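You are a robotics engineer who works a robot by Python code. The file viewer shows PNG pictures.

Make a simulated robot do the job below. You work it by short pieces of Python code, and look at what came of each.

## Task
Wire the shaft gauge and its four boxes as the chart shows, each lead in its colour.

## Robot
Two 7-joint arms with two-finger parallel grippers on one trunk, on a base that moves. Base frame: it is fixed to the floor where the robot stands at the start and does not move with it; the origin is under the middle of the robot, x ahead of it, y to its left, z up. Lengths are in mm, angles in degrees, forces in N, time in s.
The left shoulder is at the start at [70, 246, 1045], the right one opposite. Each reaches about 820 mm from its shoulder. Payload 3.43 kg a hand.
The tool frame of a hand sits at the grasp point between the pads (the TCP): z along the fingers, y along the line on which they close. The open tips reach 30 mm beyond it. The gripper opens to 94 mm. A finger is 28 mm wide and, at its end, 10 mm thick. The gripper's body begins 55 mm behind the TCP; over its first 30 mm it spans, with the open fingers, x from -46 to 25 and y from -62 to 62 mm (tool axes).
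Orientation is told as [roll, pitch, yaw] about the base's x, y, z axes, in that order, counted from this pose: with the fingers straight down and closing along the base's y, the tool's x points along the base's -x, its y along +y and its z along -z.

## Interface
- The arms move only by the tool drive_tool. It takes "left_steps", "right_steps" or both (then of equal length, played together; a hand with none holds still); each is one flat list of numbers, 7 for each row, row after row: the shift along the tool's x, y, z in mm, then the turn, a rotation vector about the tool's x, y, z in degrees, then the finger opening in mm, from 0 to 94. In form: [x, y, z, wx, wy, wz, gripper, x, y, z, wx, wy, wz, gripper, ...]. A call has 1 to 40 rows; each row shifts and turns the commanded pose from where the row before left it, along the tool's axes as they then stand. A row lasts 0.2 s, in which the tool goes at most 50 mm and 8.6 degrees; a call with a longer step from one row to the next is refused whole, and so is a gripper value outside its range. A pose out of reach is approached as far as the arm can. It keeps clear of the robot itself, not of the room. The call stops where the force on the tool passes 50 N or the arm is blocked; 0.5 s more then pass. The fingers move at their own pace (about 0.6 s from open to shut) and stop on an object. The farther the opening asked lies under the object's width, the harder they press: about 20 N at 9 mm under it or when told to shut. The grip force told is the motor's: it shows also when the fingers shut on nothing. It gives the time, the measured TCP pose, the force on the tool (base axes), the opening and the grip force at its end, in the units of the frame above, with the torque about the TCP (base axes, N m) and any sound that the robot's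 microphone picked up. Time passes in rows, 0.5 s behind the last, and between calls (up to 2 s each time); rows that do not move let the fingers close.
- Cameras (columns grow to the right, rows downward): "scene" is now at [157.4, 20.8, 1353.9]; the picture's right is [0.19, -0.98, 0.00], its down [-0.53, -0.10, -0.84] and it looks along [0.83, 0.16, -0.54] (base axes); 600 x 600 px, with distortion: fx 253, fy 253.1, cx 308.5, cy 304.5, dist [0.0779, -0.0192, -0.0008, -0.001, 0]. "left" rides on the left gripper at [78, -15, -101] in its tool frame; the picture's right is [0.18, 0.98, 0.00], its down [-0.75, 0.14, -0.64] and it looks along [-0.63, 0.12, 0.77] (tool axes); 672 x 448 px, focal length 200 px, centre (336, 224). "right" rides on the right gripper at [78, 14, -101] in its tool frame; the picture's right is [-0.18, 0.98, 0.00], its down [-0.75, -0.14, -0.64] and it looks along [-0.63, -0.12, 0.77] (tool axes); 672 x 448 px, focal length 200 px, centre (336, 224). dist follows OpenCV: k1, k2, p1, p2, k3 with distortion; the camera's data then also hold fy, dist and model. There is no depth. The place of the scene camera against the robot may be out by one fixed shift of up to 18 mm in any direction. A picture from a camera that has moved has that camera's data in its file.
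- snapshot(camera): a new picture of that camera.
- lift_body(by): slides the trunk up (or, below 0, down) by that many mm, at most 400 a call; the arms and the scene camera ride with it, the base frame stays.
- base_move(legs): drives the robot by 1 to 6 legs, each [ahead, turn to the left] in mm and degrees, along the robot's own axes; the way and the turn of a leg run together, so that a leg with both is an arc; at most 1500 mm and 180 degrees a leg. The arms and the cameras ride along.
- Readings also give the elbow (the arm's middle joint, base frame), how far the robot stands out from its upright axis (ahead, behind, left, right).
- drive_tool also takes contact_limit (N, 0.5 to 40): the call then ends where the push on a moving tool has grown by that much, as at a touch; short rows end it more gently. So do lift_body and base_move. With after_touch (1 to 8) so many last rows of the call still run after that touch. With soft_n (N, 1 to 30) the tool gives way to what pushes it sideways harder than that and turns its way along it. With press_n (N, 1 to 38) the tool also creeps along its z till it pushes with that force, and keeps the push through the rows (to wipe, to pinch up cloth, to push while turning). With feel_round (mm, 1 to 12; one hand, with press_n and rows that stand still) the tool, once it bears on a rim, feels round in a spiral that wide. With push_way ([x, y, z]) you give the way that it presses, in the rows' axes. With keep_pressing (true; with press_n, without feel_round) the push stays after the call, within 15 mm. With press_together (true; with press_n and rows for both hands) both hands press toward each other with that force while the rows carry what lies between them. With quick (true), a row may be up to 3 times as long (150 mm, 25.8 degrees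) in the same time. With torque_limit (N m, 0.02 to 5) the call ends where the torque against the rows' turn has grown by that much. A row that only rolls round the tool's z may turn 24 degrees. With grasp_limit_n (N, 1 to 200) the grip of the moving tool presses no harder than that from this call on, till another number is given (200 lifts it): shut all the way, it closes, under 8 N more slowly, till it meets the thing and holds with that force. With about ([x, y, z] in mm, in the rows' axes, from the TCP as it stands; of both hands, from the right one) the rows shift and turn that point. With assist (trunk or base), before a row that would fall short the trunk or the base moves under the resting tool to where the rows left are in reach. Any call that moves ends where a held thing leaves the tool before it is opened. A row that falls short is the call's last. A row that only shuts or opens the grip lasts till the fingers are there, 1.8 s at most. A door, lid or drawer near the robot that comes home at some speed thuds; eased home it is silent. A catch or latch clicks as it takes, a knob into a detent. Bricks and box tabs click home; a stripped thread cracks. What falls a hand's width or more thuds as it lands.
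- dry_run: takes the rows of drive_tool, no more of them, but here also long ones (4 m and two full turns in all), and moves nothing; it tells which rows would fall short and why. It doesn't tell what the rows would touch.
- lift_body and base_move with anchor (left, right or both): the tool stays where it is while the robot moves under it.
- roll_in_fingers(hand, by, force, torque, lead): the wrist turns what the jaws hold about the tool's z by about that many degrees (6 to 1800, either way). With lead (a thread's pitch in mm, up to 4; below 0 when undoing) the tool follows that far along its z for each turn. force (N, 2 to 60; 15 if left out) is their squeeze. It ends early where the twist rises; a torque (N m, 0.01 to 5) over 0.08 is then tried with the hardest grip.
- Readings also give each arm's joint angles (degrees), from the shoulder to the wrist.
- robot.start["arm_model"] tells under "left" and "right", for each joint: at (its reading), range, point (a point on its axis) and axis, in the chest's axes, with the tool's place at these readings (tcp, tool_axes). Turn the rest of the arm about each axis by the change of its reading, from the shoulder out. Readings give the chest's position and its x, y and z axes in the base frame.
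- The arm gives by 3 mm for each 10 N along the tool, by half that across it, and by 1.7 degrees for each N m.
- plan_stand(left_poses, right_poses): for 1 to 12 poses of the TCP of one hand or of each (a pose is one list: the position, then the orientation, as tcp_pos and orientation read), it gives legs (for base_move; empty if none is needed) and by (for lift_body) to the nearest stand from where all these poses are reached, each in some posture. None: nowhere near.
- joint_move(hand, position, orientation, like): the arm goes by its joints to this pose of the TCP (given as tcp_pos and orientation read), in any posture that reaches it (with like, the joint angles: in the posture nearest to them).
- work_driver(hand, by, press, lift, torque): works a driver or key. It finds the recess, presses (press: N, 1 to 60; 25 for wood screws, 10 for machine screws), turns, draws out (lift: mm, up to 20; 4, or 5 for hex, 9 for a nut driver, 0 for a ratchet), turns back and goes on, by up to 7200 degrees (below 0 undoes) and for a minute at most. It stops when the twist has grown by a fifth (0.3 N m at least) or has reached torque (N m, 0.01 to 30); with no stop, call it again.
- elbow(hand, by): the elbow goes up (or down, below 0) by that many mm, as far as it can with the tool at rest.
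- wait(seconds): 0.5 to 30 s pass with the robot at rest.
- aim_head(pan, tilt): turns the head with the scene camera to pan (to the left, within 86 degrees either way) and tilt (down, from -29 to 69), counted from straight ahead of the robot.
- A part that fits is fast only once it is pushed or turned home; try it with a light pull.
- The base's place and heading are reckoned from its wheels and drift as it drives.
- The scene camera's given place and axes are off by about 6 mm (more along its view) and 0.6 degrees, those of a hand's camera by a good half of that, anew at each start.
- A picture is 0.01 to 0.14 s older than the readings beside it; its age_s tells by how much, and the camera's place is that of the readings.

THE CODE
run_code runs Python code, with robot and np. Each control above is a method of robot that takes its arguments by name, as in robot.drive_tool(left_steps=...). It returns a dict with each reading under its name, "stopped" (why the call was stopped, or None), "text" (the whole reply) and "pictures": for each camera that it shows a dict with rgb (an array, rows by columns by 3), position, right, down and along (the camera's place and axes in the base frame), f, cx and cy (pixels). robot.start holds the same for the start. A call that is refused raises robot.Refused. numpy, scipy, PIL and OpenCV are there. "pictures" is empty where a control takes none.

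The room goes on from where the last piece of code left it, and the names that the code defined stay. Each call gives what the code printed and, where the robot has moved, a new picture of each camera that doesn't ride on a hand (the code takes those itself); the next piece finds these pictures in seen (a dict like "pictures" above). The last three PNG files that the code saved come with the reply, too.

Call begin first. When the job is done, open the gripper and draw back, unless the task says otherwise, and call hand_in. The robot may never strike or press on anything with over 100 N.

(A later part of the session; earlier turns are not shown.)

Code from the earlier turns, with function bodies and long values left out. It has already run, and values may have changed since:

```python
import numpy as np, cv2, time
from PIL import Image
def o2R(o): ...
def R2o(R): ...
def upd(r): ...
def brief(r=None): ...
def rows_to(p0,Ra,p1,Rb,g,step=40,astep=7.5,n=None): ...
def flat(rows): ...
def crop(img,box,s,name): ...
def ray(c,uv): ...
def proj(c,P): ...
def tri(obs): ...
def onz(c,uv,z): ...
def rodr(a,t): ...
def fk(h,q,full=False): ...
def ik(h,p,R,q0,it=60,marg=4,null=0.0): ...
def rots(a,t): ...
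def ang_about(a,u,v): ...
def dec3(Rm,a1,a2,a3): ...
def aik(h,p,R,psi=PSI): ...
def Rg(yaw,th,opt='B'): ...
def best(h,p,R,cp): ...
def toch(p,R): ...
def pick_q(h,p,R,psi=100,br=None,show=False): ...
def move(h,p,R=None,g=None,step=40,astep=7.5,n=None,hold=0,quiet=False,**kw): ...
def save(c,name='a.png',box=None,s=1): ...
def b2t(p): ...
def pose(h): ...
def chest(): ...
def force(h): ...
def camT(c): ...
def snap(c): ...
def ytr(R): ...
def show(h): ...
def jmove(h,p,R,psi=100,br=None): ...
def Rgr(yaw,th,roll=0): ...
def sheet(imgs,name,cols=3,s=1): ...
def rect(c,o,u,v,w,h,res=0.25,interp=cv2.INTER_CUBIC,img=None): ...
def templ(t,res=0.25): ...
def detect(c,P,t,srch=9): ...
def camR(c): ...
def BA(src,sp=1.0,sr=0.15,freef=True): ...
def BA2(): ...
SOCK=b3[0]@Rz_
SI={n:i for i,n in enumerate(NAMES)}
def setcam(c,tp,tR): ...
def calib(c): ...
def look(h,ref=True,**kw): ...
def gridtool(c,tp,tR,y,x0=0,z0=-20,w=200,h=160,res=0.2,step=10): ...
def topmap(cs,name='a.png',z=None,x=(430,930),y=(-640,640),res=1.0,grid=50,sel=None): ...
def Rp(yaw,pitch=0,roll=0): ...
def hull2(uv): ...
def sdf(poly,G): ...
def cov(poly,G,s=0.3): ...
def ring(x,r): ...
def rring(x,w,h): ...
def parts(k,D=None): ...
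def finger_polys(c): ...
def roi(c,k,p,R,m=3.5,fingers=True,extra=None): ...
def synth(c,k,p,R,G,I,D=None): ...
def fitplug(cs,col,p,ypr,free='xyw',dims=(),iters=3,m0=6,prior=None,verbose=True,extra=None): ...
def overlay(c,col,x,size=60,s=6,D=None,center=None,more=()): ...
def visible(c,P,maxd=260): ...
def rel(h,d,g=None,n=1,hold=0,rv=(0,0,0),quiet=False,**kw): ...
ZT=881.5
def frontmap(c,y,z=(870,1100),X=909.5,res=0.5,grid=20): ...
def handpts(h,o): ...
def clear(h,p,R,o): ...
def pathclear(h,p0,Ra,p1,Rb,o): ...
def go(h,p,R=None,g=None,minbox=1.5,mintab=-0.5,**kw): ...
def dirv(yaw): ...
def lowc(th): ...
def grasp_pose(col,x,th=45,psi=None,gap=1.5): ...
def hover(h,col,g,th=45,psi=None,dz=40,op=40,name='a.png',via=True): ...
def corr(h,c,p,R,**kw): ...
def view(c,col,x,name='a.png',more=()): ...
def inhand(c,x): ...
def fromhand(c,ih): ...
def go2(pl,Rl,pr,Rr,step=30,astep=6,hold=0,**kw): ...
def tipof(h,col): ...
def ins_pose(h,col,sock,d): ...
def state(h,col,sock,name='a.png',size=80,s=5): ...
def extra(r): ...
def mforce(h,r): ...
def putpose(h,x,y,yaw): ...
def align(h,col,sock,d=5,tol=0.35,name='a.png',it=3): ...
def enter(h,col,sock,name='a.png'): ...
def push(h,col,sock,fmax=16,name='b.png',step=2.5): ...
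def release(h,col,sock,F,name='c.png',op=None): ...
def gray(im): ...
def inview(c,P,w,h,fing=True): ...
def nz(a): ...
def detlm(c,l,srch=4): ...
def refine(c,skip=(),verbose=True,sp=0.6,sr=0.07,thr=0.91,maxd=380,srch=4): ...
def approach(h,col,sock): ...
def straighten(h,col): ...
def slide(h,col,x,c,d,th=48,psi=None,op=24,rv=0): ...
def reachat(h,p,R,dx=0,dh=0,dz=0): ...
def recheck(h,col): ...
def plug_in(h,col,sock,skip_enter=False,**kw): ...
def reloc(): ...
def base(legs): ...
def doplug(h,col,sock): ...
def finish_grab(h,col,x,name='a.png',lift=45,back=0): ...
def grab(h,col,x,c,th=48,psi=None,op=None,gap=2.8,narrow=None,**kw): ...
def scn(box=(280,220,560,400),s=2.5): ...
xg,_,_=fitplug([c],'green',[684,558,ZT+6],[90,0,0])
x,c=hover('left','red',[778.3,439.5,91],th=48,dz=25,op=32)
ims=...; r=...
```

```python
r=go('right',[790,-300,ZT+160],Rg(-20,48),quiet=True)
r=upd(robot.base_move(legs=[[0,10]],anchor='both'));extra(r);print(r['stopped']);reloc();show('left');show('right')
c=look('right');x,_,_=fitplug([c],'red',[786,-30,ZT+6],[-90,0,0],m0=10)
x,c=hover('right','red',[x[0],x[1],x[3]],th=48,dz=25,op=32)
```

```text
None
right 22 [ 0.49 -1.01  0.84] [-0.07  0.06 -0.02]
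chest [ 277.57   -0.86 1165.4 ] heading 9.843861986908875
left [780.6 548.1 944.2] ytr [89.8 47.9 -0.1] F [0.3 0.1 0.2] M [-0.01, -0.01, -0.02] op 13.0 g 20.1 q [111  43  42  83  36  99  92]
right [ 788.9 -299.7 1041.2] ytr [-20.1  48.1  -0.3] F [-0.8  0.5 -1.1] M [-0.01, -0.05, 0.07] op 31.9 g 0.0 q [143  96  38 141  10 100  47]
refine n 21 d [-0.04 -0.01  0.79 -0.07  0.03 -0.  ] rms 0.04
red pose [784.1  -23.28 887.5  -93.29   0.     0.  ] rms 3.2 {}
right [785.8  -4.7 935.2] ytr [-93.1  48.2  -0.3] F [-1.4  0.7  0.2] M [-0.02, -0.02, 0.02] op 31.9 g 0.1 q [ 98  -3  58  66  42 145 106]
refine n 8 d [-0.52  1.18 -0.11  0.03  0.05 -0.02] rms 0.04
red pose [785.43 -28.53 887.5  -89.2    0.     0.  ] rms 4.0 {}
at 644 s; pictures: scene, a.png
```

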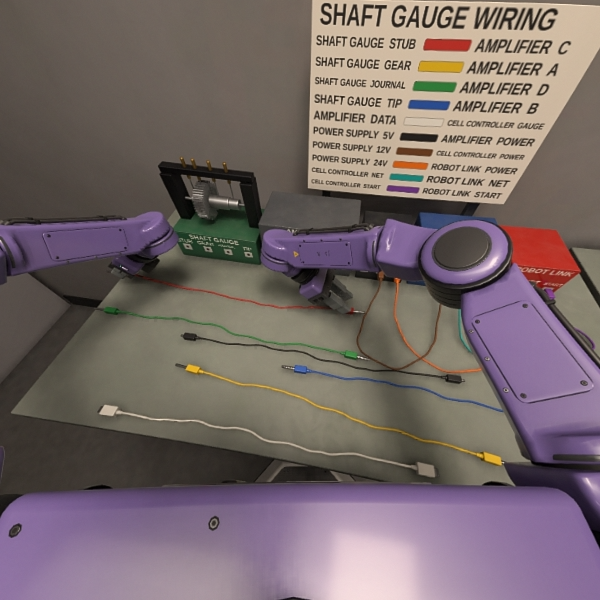

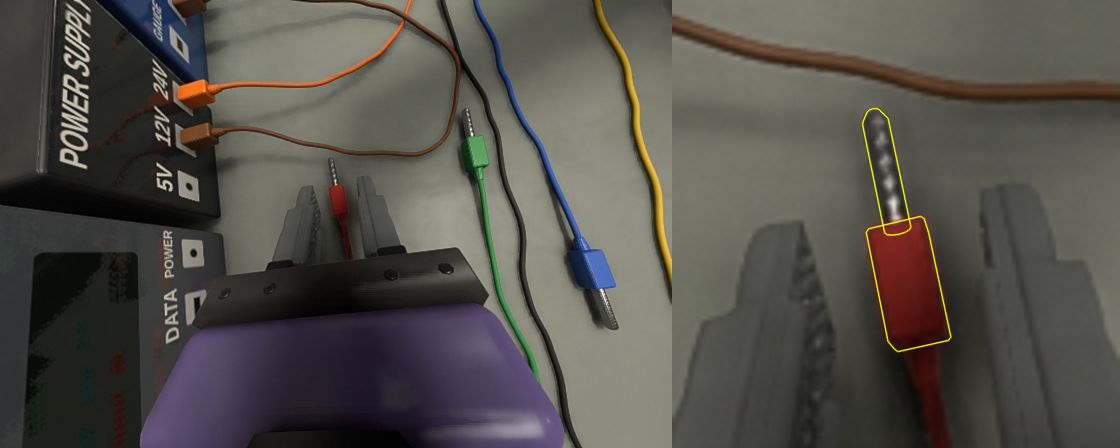

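```python
if grab('right','red',x,c,op=25,name='a.png'):
    r=go2([780,510,ZT+150],Rg(55,48),[780,10,ZT+150],Rg(-55,48),step=20,astep=5)
    r=go2([785,451,ZT+130],Rg(0,48),[785,100,ZT+130],Rg(0,48),step=20,astep=5)
    approach('left','red','STUB');d=recheck('left','red')
```

```text
refit [-0.01 -0.11  0.12]
err [-0.27 -0.08 -1.47]
!! stopped: stopped in row 19 (right hand): the force on the tool changed by as much as was asked; the commanded pose now lies on the row's line, as far along as the tool got
touch at -0.5 above expected
right [787.1  -9.5 911.1] ytr [-89.1  47.7  -0.1] F [0.5 0.5 1.6] M [-0.06, 0.0, -0.01] op 13.2 g 19.8 q [ 96  -1  59  68  40 141 108]
z 911.23 expected 911.39 n 7
red pose [785.19 -28.52 887.5  -87.47   0.     0.  ] rms 5.1 {}
tip in hand [25.64 -0.23 63.56] tilt 47.734246048196205
finger gap 3.5
right [786.2  -2.  957.3] ytr [-89.1  47.7  -0.1] F [-0.6 -0.4  0.3] M [0.0, 0.0, 0.0] op 13.2 g 20.5 q [102  -2  58  69  42 145 104]
left [ 780.2  508.8 1032.1] ytr [55.  48.   0.2] F [ 0.8 -0.2  0. ] M [-0.01, -0.02, 0.0] op 13.0 g 20.1 q [131  60  40 108  30  86  74]
right [ 779.1    9.8 1030.2] ytr [-55.2  48.    0.1] F [-0.2  0.5 -0.7] M [0.04, -0.03, 0.0] op 13.2 g 19.9 q [115   5  63  93  38 134  94]
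left [ 785.6  452.1 1010.9] ytr [-0.2 47.9 -0.1] F [ 0.4 -0.3  0.2] M [0.0, 0.01, 0.0] op 13.1 g 19.8 q [134  78  38 113  56  42  26]
right [ 786.3   98.2 1012.4] ytr [-0.2 47.9  0.1] F [-0.7 -0.  -1.3] M [0.04, 0.0, 0.0] op 13.3 g 19.8 q [110  12  69 107  26  99  81]
left [827.9 449.9 942.7] ytr [ 0.1 48.4  0.3] F [-0.  -0.3  0. ] M [-0.01, 0.0, 0.01] op 13.1 g 20.5 q [118  66  41 102  49  27  45]
tip-socket [-15.27  -1.05  -0.53] ypr [-0.04  0.31 -0.31] n 13 F [-0.  -0.3  0. ]
in-hand check [-0.06  0.12]
at 662 s; pictures: scene, a.png, b.png
```

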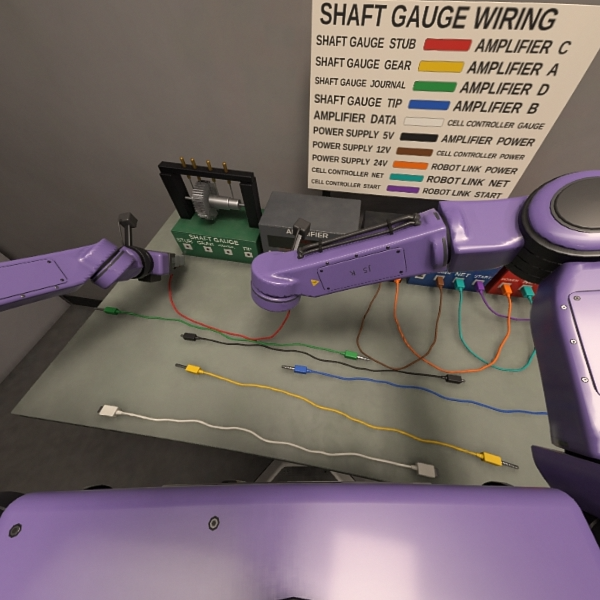

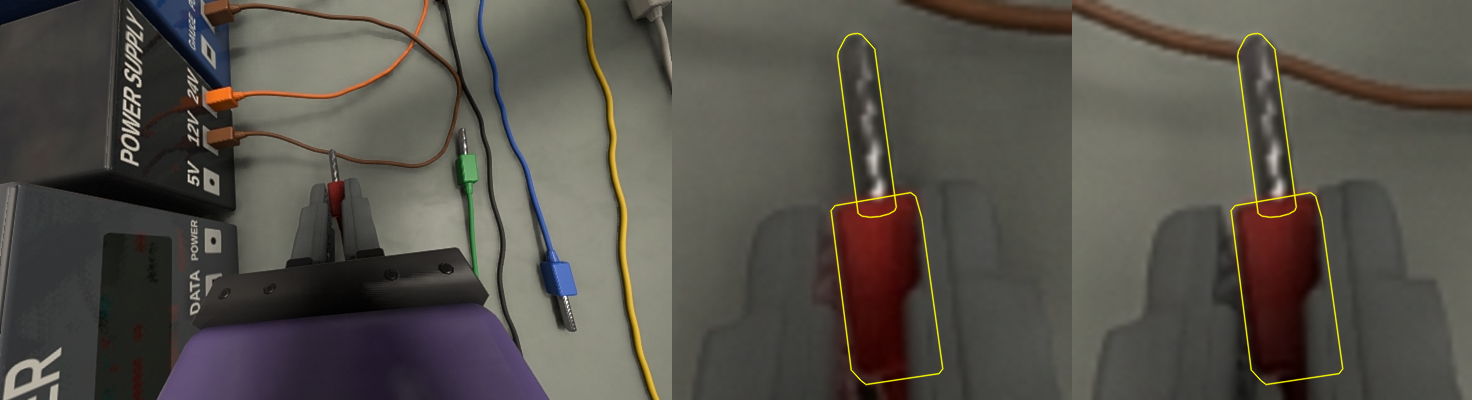

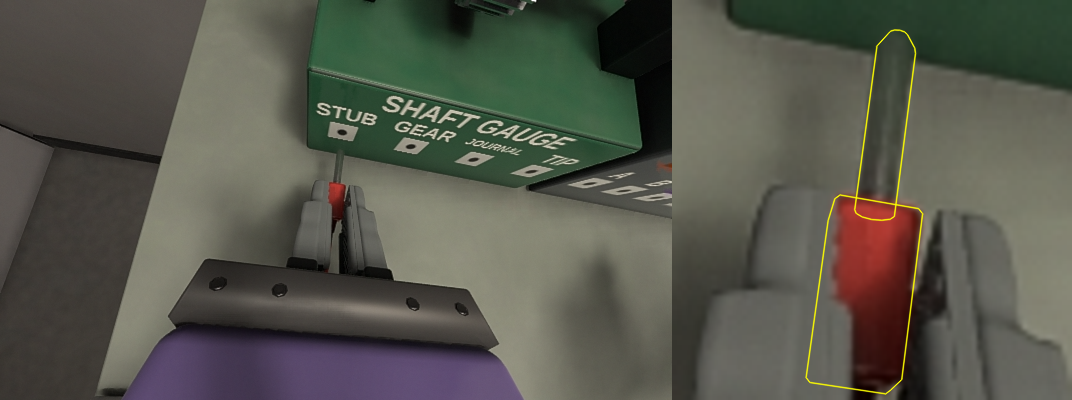

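```python
ok=plug_in('left','red','STUB')
```

```text
tip-socket [-15.27  -1.05  -0.53] ypr [-0.04  0.31 -0.31] n 13 F [-0.  -0.3  0. ]
tip-socket [-8.16  0.1  -0.62] ypr [-0.03  0.23 -0.31] n 13 F [-0.4  0.2  0. ]
tip-socket [-3.41  0.89  0.49] ypr [-0.01  0.23 -0.31] n 13 F [-1.5  0.3  0.1]
tip-socket [ 2.92 -0.42  0.46] ypr [ 0.08  0.38 -0.27] n 13 F [-0.1  2.3  1.6]
  depth 5.2 F [-1.82  0.94  2.04]  
  depth 7.7 F [-1.31  1.3   1.29]  
  depth 10.5 F [-1.57  0.99  0.38]  
  depth 11.1 F [-3.76  1.56  0.37]  
  depth 14.6 F [-2.58  1.7   0.81]  
  depth 17.3 F [-2.5   2.49  1.47]  
  depth 18.6 F [-6.06  2.13  1.56]  
  depth 20.6 F [-9.45  1.36  1.16]  
  depth 21.2 F [-9.32  2.51  2.6 ]  
  depth 23.9 F [-7.8   2.25  0.64]  
  depth 27.3 F [-8.43  2.2  -0.06]  
!! heard snap
  depth 29.3 F [-8.38  1.91 -0.64] snap 
  depth 29.4 F [-13.36   1.64  -0.66]  
  depth 29.5 F [-19.78   1.09  -0.4 ]  
tip-socket [29.96  0.28  0.56] ypr [ 0.23 -0.66 -0.29] n 7 F [-19.5   0.6  -0.2]
heard ['snap'] short of flush by 0.3
unloaded [ 1.26  2.43 -0.89]
tip-socket [29.98  0.25  0.78] ypr [ 0.19  0.19 -0.21] n 7 F [ 1.6  2.3 -1.4]
seat gap 0.8 -0.12023469827994404 -0.148116877633665
at 689 s; pictures: scene, a.png, b.png, c.png
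```

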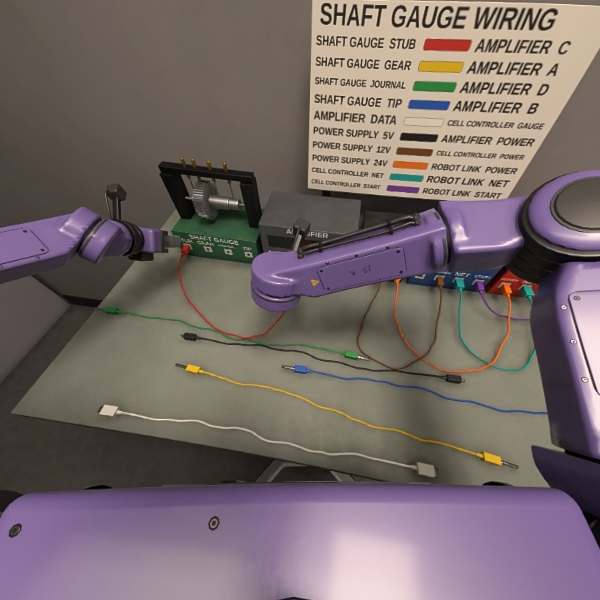

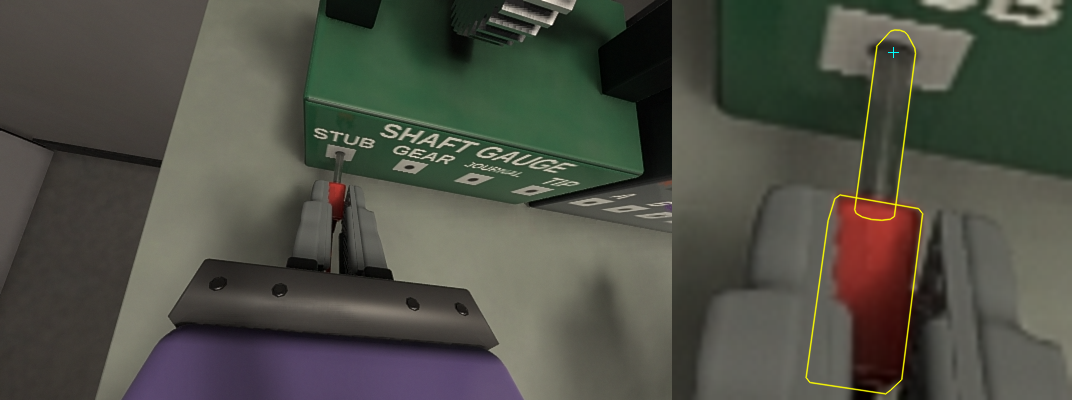

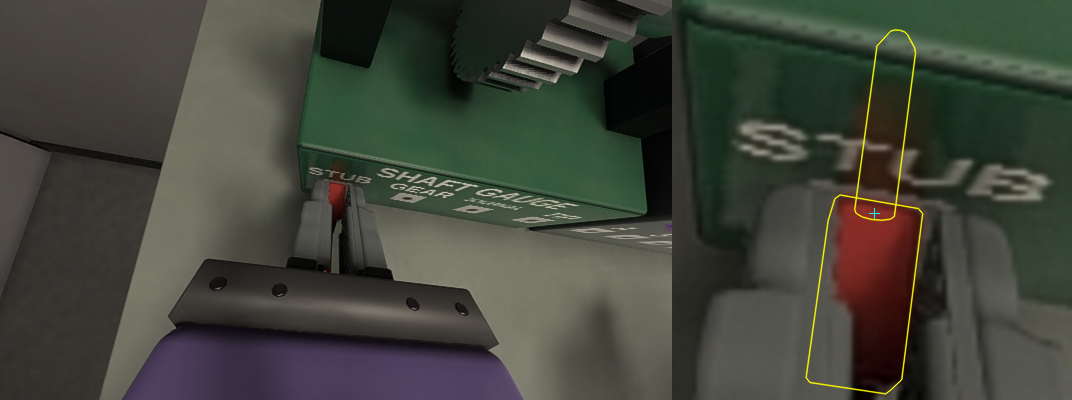

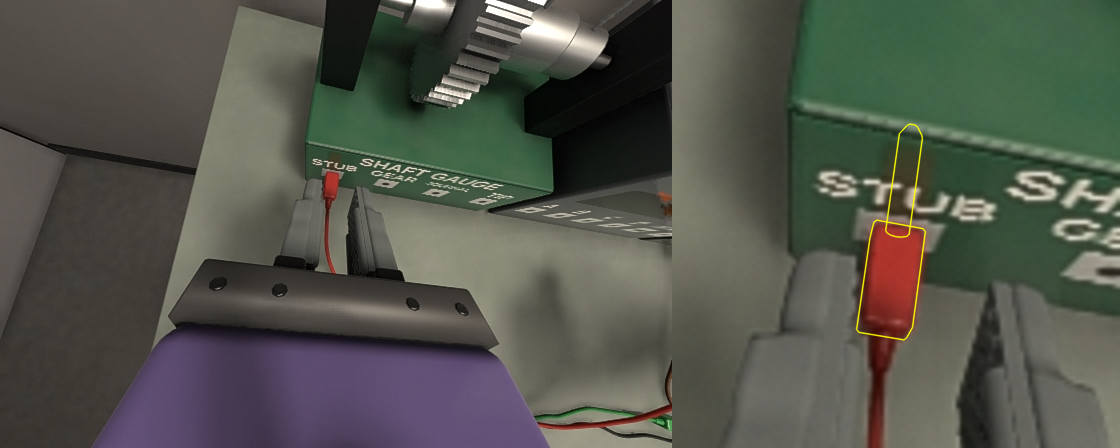

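```python
r=go('left',[770,480,ZT+150],Rg(20,48),g=32,quiet=True)
ok=doplug('right','red','C')
if ok: r=go('right',[760,-60,ZT+150],Rg(-30,48),g=32,quiet=True)
```

```text
right [829.  121.1 944.9] ytr [ 0.2 47.8 -0.2] F [0.7 0.1 0.6] M [-0.01, 0.01, 0.0] op 13.2 g 19.9 q [100   7  66  94  22  91  83]
tip-socket [-15.32   0.81   1.29] ypr [0.15 0.06 0.17] n 20 F [0.7 0.1 0.6]
in-hand check [-0.13 -0.44]
tip-socket [-15.32   0.81   1.29] ypr [0.15 0.06 0.17] n 20 F [0.7 0.1 0.6]
tip-socket [-8.22  0.52  0.83] ypr [-0.27  0.14 -0.28] n 19 F [-0.7  0.3 -1.2]
tip-socket [-3.73 -0.64 -0.74] ypr [-0.26  0.12 -0.31] n 19 F [-1.2  0.4  0.4]
tip-socket [ 2.32  0.75 -0.52] ypr [-0.34  0.16 -0.34] n 19 F [-1.9  0.7  0.3]
  depth 5.8 F [-1.01  0.45  2.3 ]  
  depth 9.0 F [-0.86 -0.39  0.77]  
  depth 10.2 F [-1.77 -1.83  2.42]  
  depth 11.2 F [-3.39 -0.94  0.1 ]  
  depth 15.4 F [-2.65 -0.45  0.13]  
  depth 18.0 F [-2.74 -0.33  0.07]  
  depth 20.2 F [-6.4  -0.81 -0.06]  
  depth 19.4 F [-8.91 -1.17 -0.8 ]  
  depth 20.5 F [-10.43  -2.28  -0.99]  
  depth 24.7 F [-8.04 -1.4  -0.82]  
  depth 26.1 F [-8.16 -1.79 -0.94]  
!! heard snap
  depth 30.7 F [-7.94 -1.35 -0.9 ] snap 
  depth 30.8 F [-13.36  -1.9   -2.7 ]  
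  depth 30.8 F [-17.02  -2.67  -1.17]  
tip-socket [30.05  0.43  0.06] ypr [-0.31 -0.76 -0.47] n 16 F [-16.6  -1.9  -1.2]
heard ['snap'] short of flush by 0.2
unloaded [-2.83  0.19 -2.73]
light pull [-0.08 -0.14 -0.42]
tip-socket [30.06  0.39  0.23] ypr [-0.26 -0.01 -0.28] n 16 F [-0.6  0.8 -0.2]
seat gap 0.4 0.2873460306981741 -0.5202948847065909
at 721 s; pictures: scene, a.png, b.png, c.png
```

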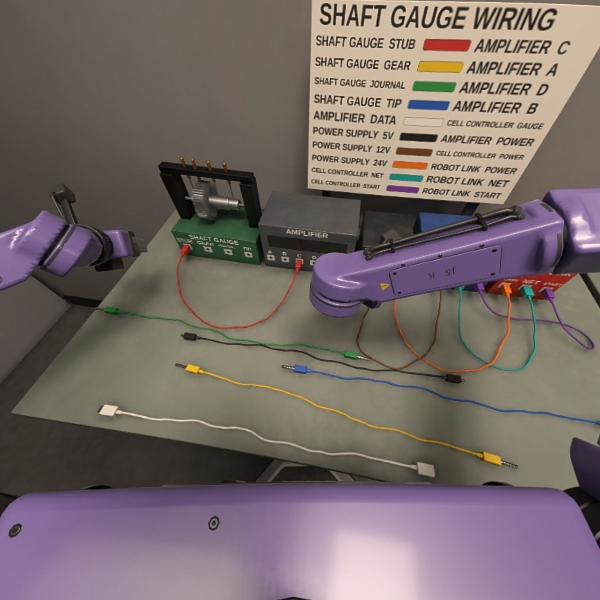

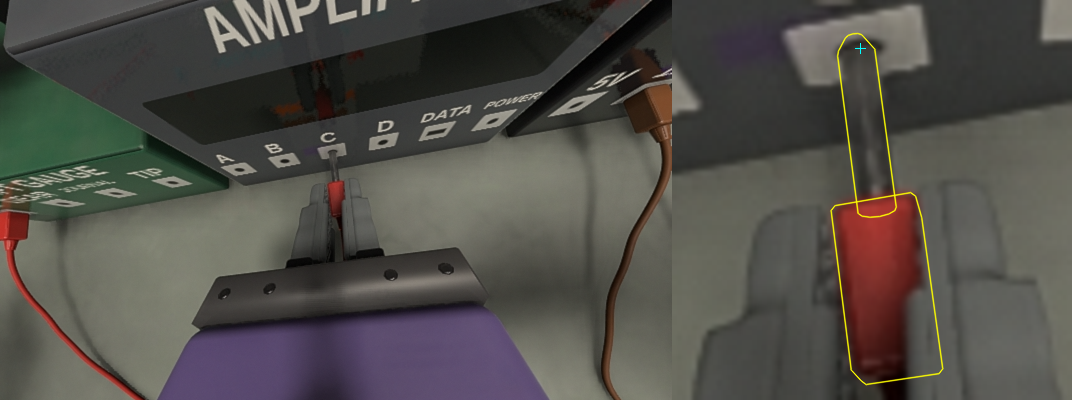

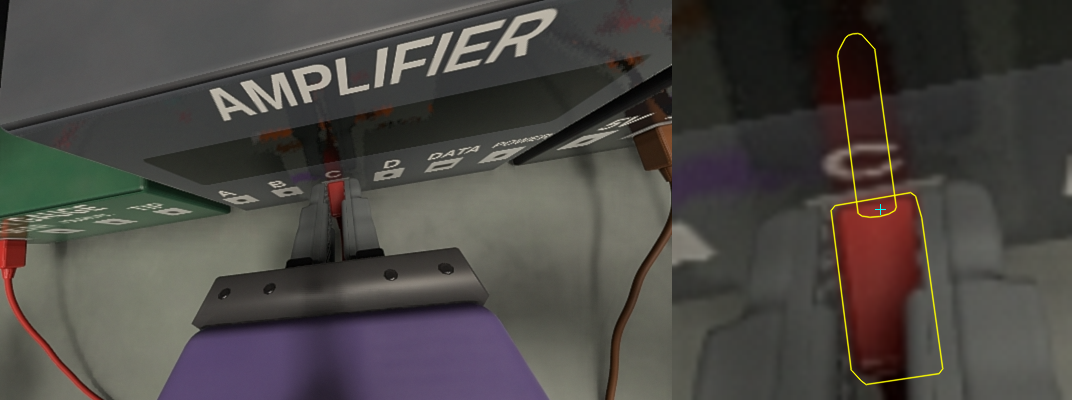

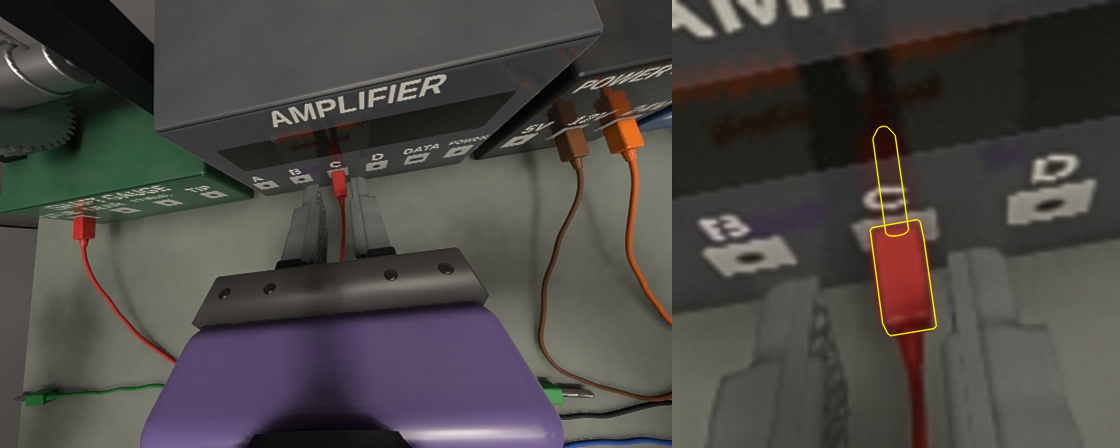

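```python
x,c=hover('left','green',[683.8,557.7,90.7],th=48,dz=25,op=32)
if grab('left','green',x,c,op=25,name='b.png',lift=30):
    r=rel('left',[0,12,0],n=3,quiet=True)
    c=look('right');Image.fromarray(topmap(c,None,x=(560,800),y=(-200,150),res=0.5)).save('c.png')
    x,c=hover('right','green',[668,-35,-92],th=48,dz=25,op=32)
```

```text
left [682.1 540.6 934.7] ytr [90.7 48.1 -0.2] F [0.5 0.8 0.2] M [0.04, 0.03, -0.01] op 32.0 g 0.0 q [121  57  34 107  25 106  98]
refine: no landmarks
green pose [683.72 556.09 887.5   89.42   0.     0.  ] rms 4.6 {}
refit [0.74 0.06 0.28]
err [-0.86 -0.96 -1.51]
!! stopped: stopped in row 18 (left hand): the force on the tool changed by as much as was asked; the commanded pose now lies on the row's line, as far along as the tool got
touch at -0.5 above expected
left [683.4 535.2 911.8] ytr [89.5 48.1 -0.1] F [0.  0.  0.4] M [0.02, 0.03, -0.01] op 12.8 g 20.1 q [117  56  35 106  24 104 101]
z 911.96 expected 911.31 n 0
green pose [683.15 556.34 887.5   89.12   0.     0.  ] rms 4.7 {}
tip in hand [25.45 -0.06 64.25] tilt 48.06549745852435
finger gap 3.9
left [682.3 527.  940.2] ytr [89.5 48.1 -0.1] F [-0.5  0.3 -0.4] M [-0.01, 0.0, -0.01] op 12.8 g 20.3 q [122  57  34 109  25 108  98]
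refine n 22 d [-0.2   0.75  0.18 -0.1   0.04 -0.02] rms 0.04
right [669.8 -15.5 934.2] ytr [-92.5  47.7  -0.1] F [ 0.6 -0.2  0.1] M [-0.01, 0.01, 0.01] op 31.9 g 0.1 q [102   3  61  94  52 141 132]
refine n 9 d [-0.12  1.31  0.15 -0.17 -0.03  0.02] rms 0.05
green pose [662.13 -39.88 887.5  -92.27   0.     0.  ] rms 6.9 {}
at 739 s; pictures: scene, b.png, c.png, a.png
```

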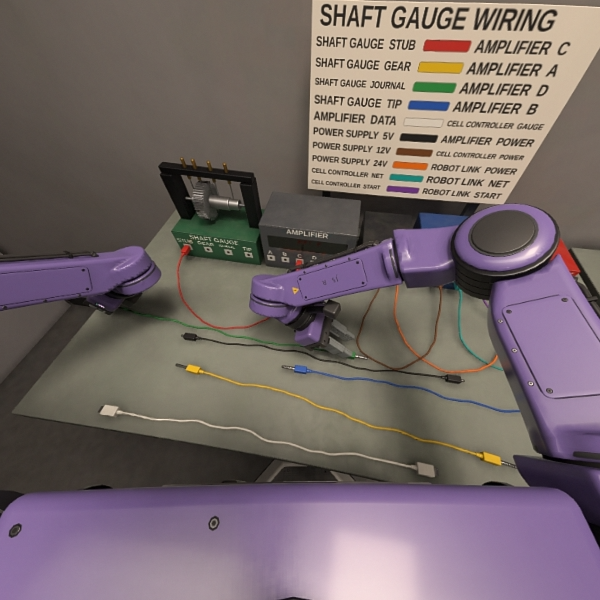

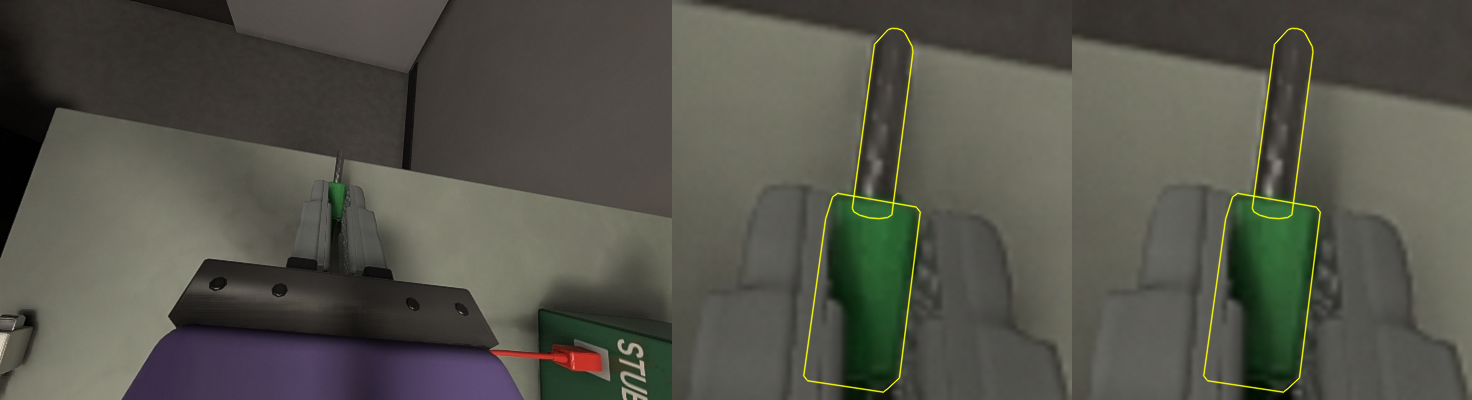

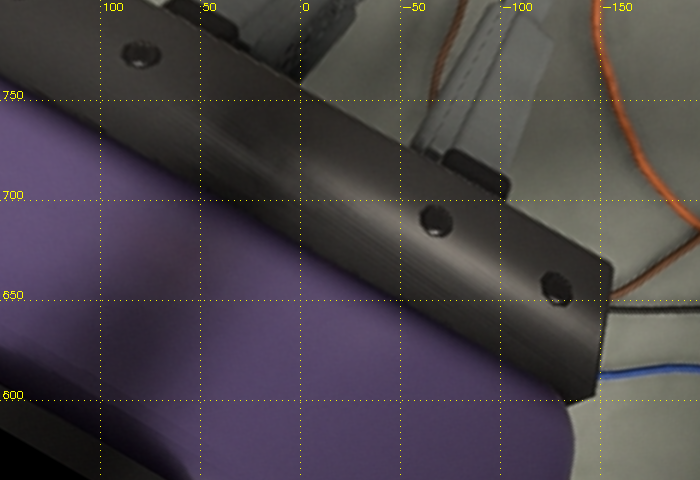

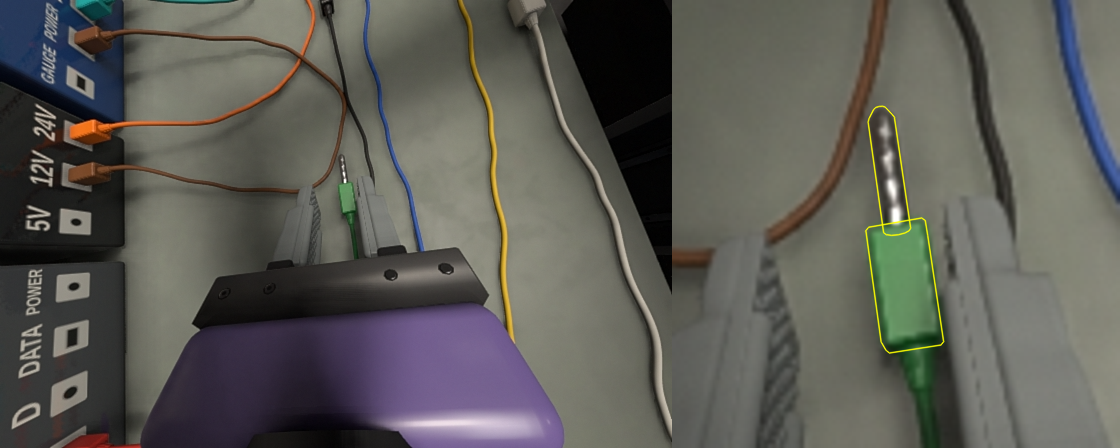

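```python
if grab('right','green',x,c,op=24,narrow=17.5,name='a.png'):
    r=go2([690,510,ZT+160],Rg(70,48),[680,-10,ZT+160],Rg(-70,48),step=20,astep=5)
    r=go2([780,380,ZT+170],Rg(0,48),[780,10,ZT+170],Rg(0,48),step=20,astep=5)
    r=go('left',[785,331,ZT+130],Rg(0,48),step=20,quiet=True)
    approach('left','green','JOUR');d=recheck('left','green')
```

```text
refit [ 0.05 -0.05 -0.04]
err [-0.73  0.44 -0.32]
!! stopped: stopped in row 12 (right hand): the force on the tool changed by as much as was asked; the commanded pose now lies on the row's line, as far along as the tool got
touch at -0.5 above expected
right [661.9 -22.4 912.5] ytr [-91.9  47.8  -0.1] F [-0.6  0.6  0.6] M [0.01, 0.02, 0.01] op 12.9 g 20.0 q [ 99   4  61  95  50 139 135]
z 911.87 expected 911.36 n 2
green pose [661.45 -40.04 887.5  -91.75   0.     0.  ] rms 7.0 {}
tip in hand [24.47  0.19 62.8 ] tilt 47.83592122197127
finger gap 2.1
right [661.7 -14.9 956.5] ytr [-92.   47.8   0.1] F [-0.1  0.3 -0.5] M [0.02, -0.03, -0.03] op 12.9 g 20.3 q [105   4  63  97  53 143 131]
left [ 689.9  510.9 1041.4] ytr [69.9 47.7 -0.1] F [ 0.7 -0.1  0.1] M [0.0, -0.01, 0.01] op 12.8 g 19.6 q [145  67  29 121  22 106  76]
right [ 681.4   -8.9 1041.3] ytr [-70.3  48.1   0.1] F [ 0.2  0.5 -0.1] M [-0.02, 0.02, 0.01] op 12.9 g 20.2 q [122   4  64 104  53 141 112]
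left [ 779.4  377.6 1050.7] ytr [ 0.  48.3 -0. ] F [-0.  -0.4  0.5] M [-0.01, 0.02, 0.02] op 12.9 g 20.1 q [140  72  38 122  50  50  40]
right [ 778.7    9.1 1050.8] ytr [ 0.3 48.3 -0.1] F [-0.1 -0.6 -1.4] M [0.01, 0.0, 0.04] op 13.0 g 19.6 q [123  28  63 124  33  93  83]
left [830.6 332.2 943.5] ytr [-0.4 48.2 -0.1] F [-0.7  1.2  0.8] M [0.04, 0.0, 0.01] op 12.9 g 19.7 q [115  54  44 111  28  41  70]
tip-socket [-13.21   0.99   0.98] ypr [-0.53  0.16  0.05] n 17 F [-0.7  1.2  0.8]
in-hand check [-0.07  0.3 ]
at 759 s; pictures: scene, a.png, b.png
```

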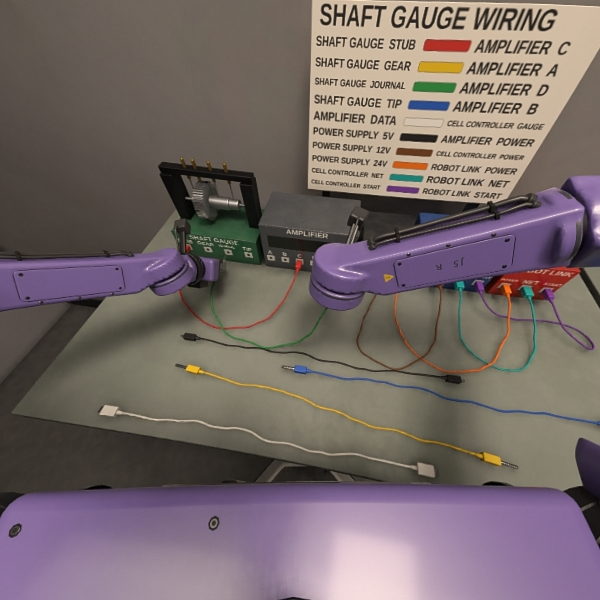

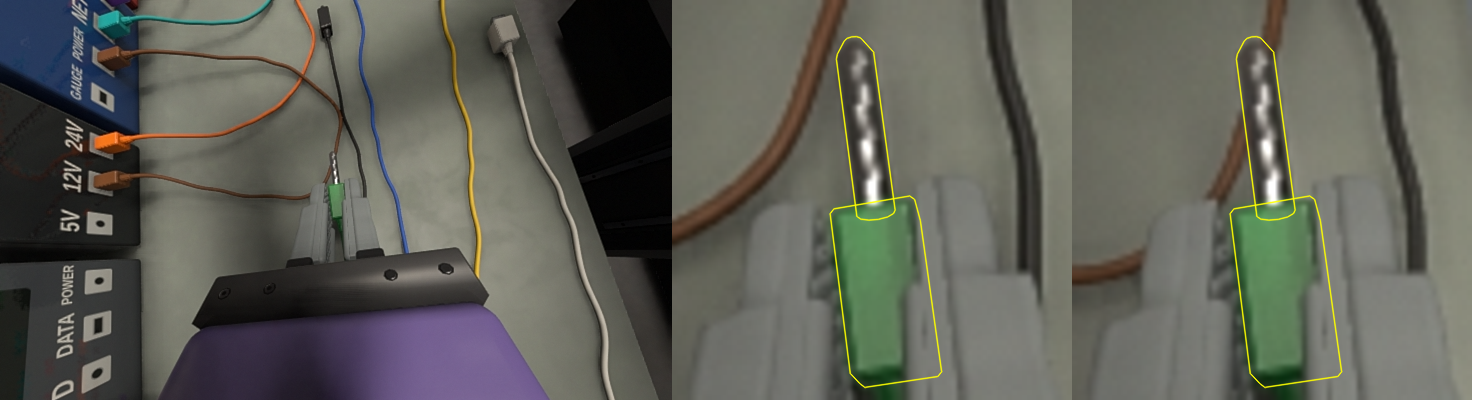

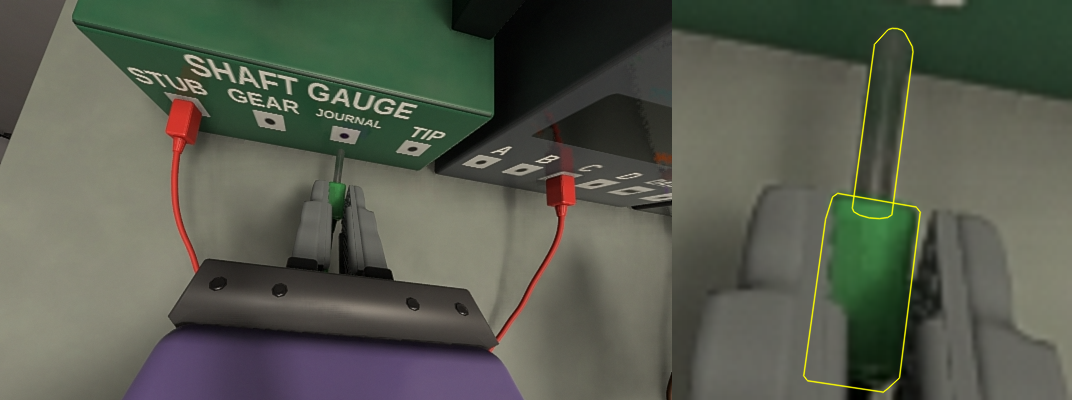

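```python
ok=plug_in('left','green','JOUR')
if ok:
    import shutil;shutil.copy('c.png','d.png')
    r=go('left',[770,440,ZT+150],Rg(20,48),g=32,quiet=True)
    r=go('right',[785,81,ZT+140],Rg(0,48),step=20,quiet=True)
    ok=doplug('right','green','D')
    if ok: r=go('right',[760,-120,ZT+160],Rg(-20,48),g=32,quiet=True)
```

```text
tip-socket [-13.21   0.99   0.97] ypr [-0.53  0.16  0.05] n 17 F [-0.7  1.2  0.8]
tip-socket [-8.23  1.    0.64] ypr [-0.53  0.18  0.05] n 17 F [ 0.7  0.5 -0.4]
tip-socket [-3.13 -0.51  0.17] ypr [-0.53  0.23  0.03] n 17 F [ 0.4 -0.7 -0.5]
tip-socket [2.33 0.3  0.29] ypr [-0.59  0.15  0.01] n 16 F [-1.2 -1.5 -0.5]
  depth 5.1 F [-0.82 -1.32  1.16]  
  depth 7.1 F [-0.92 -2.19  0.54]  
  depth 9.2 F [-1.01 -2.49 -0.62]  
  depth 10.6 F [-2.93 -1.75  0.05]  
  depth 13.9 F [-2.39 -1.77  0.13]  
  depth 17.1 F [-2.75 -2.22 -1.12]  
  depth 18.6 F [-4.97 -1.87 -0.97]  
  depth 18.1 F [-7.41 -1.84 -1.  ]  
  depth 20.3 F [-10.96  -2.31   0.8 ]  
  depth 23.6 F [-8.27 -2.57 -0.66]  
  depth 26.0 F [-9.36 -2.52 -1.  ]  
  depth 28.0 F [-8.79 -2.85 -0.99]  
!! heard snap
  depth 31.7 F [-10.05  -2.13  -1.57] snap 
  depth 31.8 F [-16.01  -2.29  -2.2 ]  
tip-socket [30.   -0.16  0.12] ypr [-0.51 -0.78 -0.13] n 8 F [-15.9  -2.4  -2. ]
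heard ['snap'] short of flush by 0.3
unloaded [-2.32 -2.55 -1.66]
light pull [ 2.29 -2.89 -3.39]
tip-socket [29.98 -0.22  0.4 ] ypr [-0.7  -0.11 -0.09] n 11 F [ 1.2 -3.3 -4.3]
seat gap 0.3 0.4545317641710085 0.8456836619480026
right [830.2  79.7 945.8] ytr [-0.4 47.5 -0.2] F [-0.  -0.4  0. ] M [0.02, 0.0, -0.04] op 12.9 g 19.9 q [106  11  59 101  26  86  89]
tip-socket [-14.22   0.72   0.75] ypr [-0.49 -0.36  0.15] n 17 F [-0.  -0.4  0. ]
in-hand check [-0.57  0.25]
tip-socket [-14.23   0.72   0.75] ypr [-0.49 -0.36  0.15] n 17 F [-0.  -0.4  0. ]
tip-socket [-8.36  1.45  1.21] ypr [-0.03  0.17 -0.29] n 17 F [-0.5  0.1 -0.2]
tip-socket [-2.46 -0.16 -0.33] ypr [ 0.02  0.17 -0.29] n 16 F [ 0.6  0.7 -0.5]
tip-socket [ 2.69 -0.02 -0.3 ] ypr [-0.01  0.11 -0.29] n 17 F [-0.  -0.3  0.2]
  depth 7.3 F [0.11 0.3  0.49]  
  depth 7.4 F [-0.4  -0.88  0.5 ]  
  depth 10.9 F [-0.17 -0.62 -0.41]  
  depth 11.9 F [-2.81  0.79 -1.9 ]  
  depth 15.1 F [-2.22 -0.54 -0.71]  
  depth 18.2 F [-2.81 -0.31 -0.55]  
  depth 19.2 F [-4.67 -0.16 -1.47]  
  depth 19.8 F [-7.28  0.18 -1.59]  
  depth 21.5 F [-10.06  -0.97  -2.05]  
  depth 24.6 F [-8.08 -0.92 -2.1 ]  
  depth 25.8 F [-7.67 -0.85 -2.14]  
!! heard snap
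  depth 30.1 F [-8.24 -1.22 -3.08] snap 
  depth 30.4 F [-11.62  -1.17  -2.43]  
  depth 30.4 F [-15.7   -1.03  -2.58]  
  depth 30.4 F [-19.01  -2.05  -4.72]  
tip-socket [30.6   0.01 -0.09] ypr [-0.01 -0.99 -0.47] n 14 F [-19.2  -1.6  -4.4]
heard ['snap'] short of flush by -0.3
unloaded [-3.41  0.09 -2.11]
light pull [ 1.44  0.6  -3.66]
tip-socket [30.62  0.    0.15] ypr [ 0.02 -0.11 -0.3 ] n 14 F [ 1.6  0.7 -3.9]
seat gap 0.3 0.09283132743412637 -1.7138999972102607
at 821 s; pictures: scene, a.png, b.png, c.png
```

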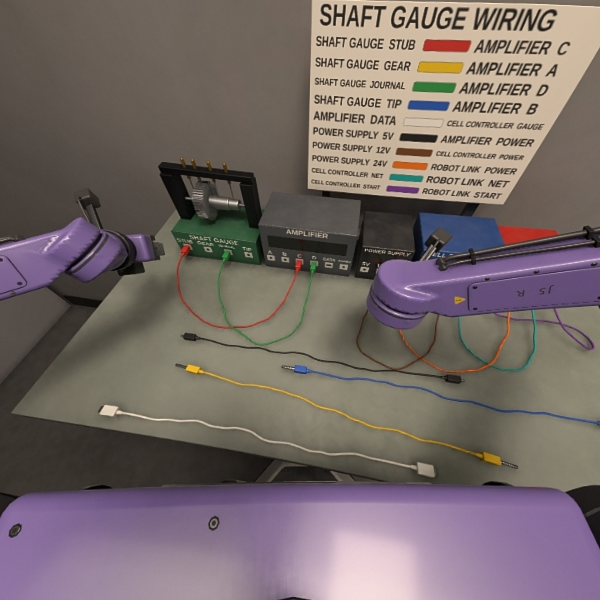

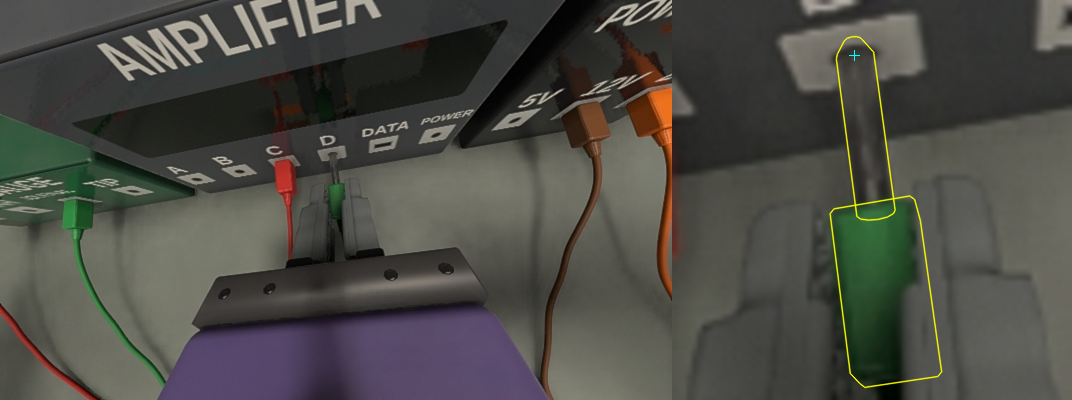

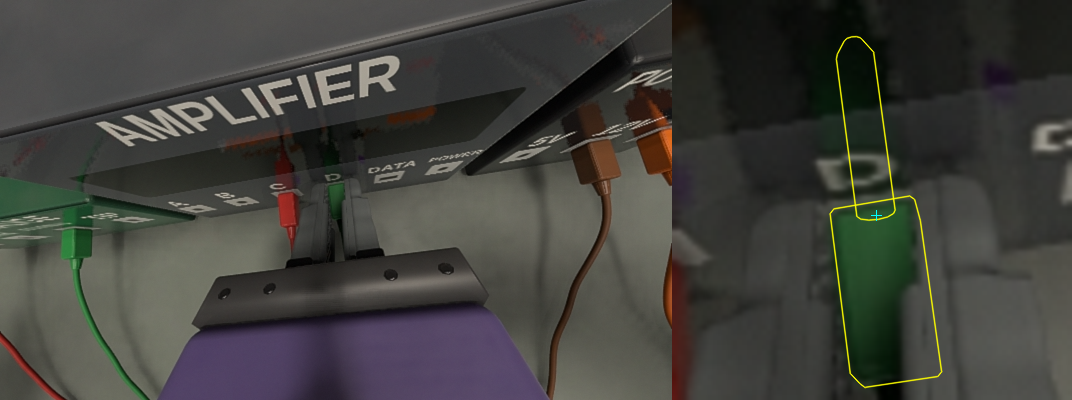

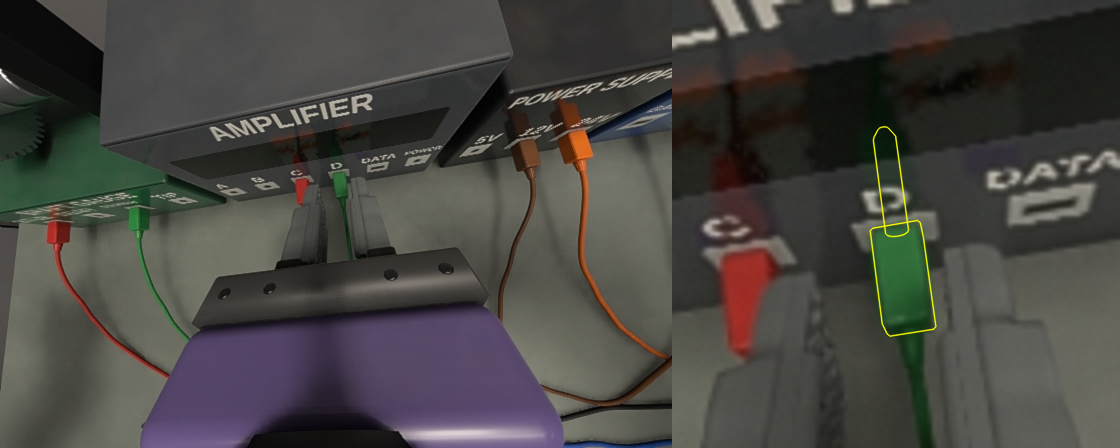

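```python
print(reachat('left',SOCK[SI['APOW']]-[30,0,-24],Rg(0,48)),reachat('left',SOCK[SI['DATA']]-[30,0,-24],Rg(0,48)))
r=go('right',[760,-300,ZT+180],Rg(-10,48),g=32,quiet=True)
x,c=hover('left','black',[648,340,90],th=48,dz=25,op=32,name='b.png')
if grab('left','black',x,c,op=25,name='a.png',lift=30):
    ims=[]
    for yy in(430,555):
        r=go('left',[645,yy,ZT+62],Rg(90,48),step=8);ims.append(scn((240,240,560,440),2.2))
    sheet(ims,'c.png',cols=2)
```

```text
27 35
Traceback (most recent call last):
  File "code84", line 3, in <module>
    r=go('right',[760,-300,ZT+180],Rg(-10,48),g=32,quiet=True)
  File "code27", line 26, in go
    if 'would fall short' in d['text']: raise RuntimeError(d['text'])
                                        ^^^^^^^^^^^^^^^^^^^^^^^^^^^^^
RuntimeError: right hand would fall short: row 2, 3, 4, 5 (row 2: joint 4 at its end (1 is at the shoulder); short by 10.0 mm and 1.0 degrees; the last pose is in reach with the trunk moved by -100.0 mm; with assist the robot looks for a place from which the rows are in reach)
at 821 s; pictures: scene
```

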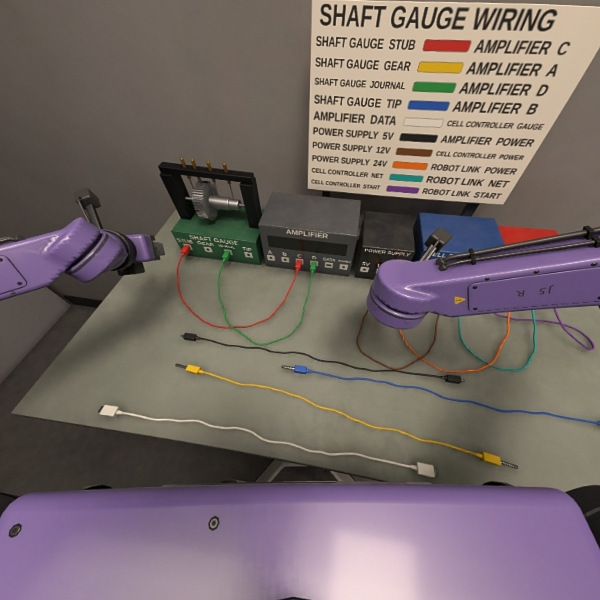

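```python
r=go('right',[810,-280,ZT+200],Rg(-10,48),g=32,quiet=True)
x,c=hover('left','black',[648,340,90],th=48,dz=25,op=32,name='b.png')
if grab('left','black',x,c,op=25,name='a.png',lift=30):
    ims=[]
    for yy in(430,555):
        r=go('left',[645,yy,ZT+62],Rg(90,48),step=8);ims.append(scn((240,240,560,440),2.2))
    sheet(ims,'c.png',cols=2)
```

```text
left [646.8 322.4 935.6] ytr [90.  47.8 -0.4] F [ 0.6 -0.1  0.5] M [0.0, 0.03, -0.02] op 32.1 g 0.0 q [114  32  47 120  36 125 119]
refine n 2 d [ 0.14  1.44 -0.19  0.13  0.01  0.01] rms 0.02
black pose [645.49 339.23 887.5   90.96   0.     0.  ] rms 4.3 {}
refit [ 0.03 -0.49 -0.35]
err [-1.23 -1.04 -0.27]
!! stopped: stopped in row 17 (left hand): the force on the tool changed by as much as was asked; the commanded pose now lies on the row's line, as far along as the tool got
touch at -1.3 above expected
left [646.1 317.1 911.2] ytr [90.6 48.   0.2] F [-0.6  0.6  0.2] M [0.03, 0.02, 0.02] op 13.1 g 19.7 q [110  30  47 118  34 124 122]
z 911.50 expected 911.34 n 0
black pose [646.09 337.43 887.5   90.71   0.     0.  ] rms 7.2 {}
tip in hand [11.97 -0.26 48.95] tilt 47.965786809257004
finger gap 4.0
left [645.  308.1 942.8] ytr [90.6 48.   0.2] F [ 0.5  0.5 -0.6] M [-0.02, -0.02, 0.01] op 13.1 g 19.7 q [114  30  48 120  37 127 119]
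left [645.5 429.9 942.1] ytr [90.2 47.9  0.2] F [-0.1  0.  -0.1] M [0.0, 0.03, 0.0] op 13.1 g 19.6 q [124  48  35 122  28 117 110]
left [644.8 555.6 943.6] ytr [90.2 48.3  0.1] F [-0.6  0.2 -0.1] M [-0.03, 0.06, 0.01] op 13.1 g 19.9 q [133  64  23 115  22 106  98]
at 843 s; pictures: scene, b.png, a.png, c.png
```

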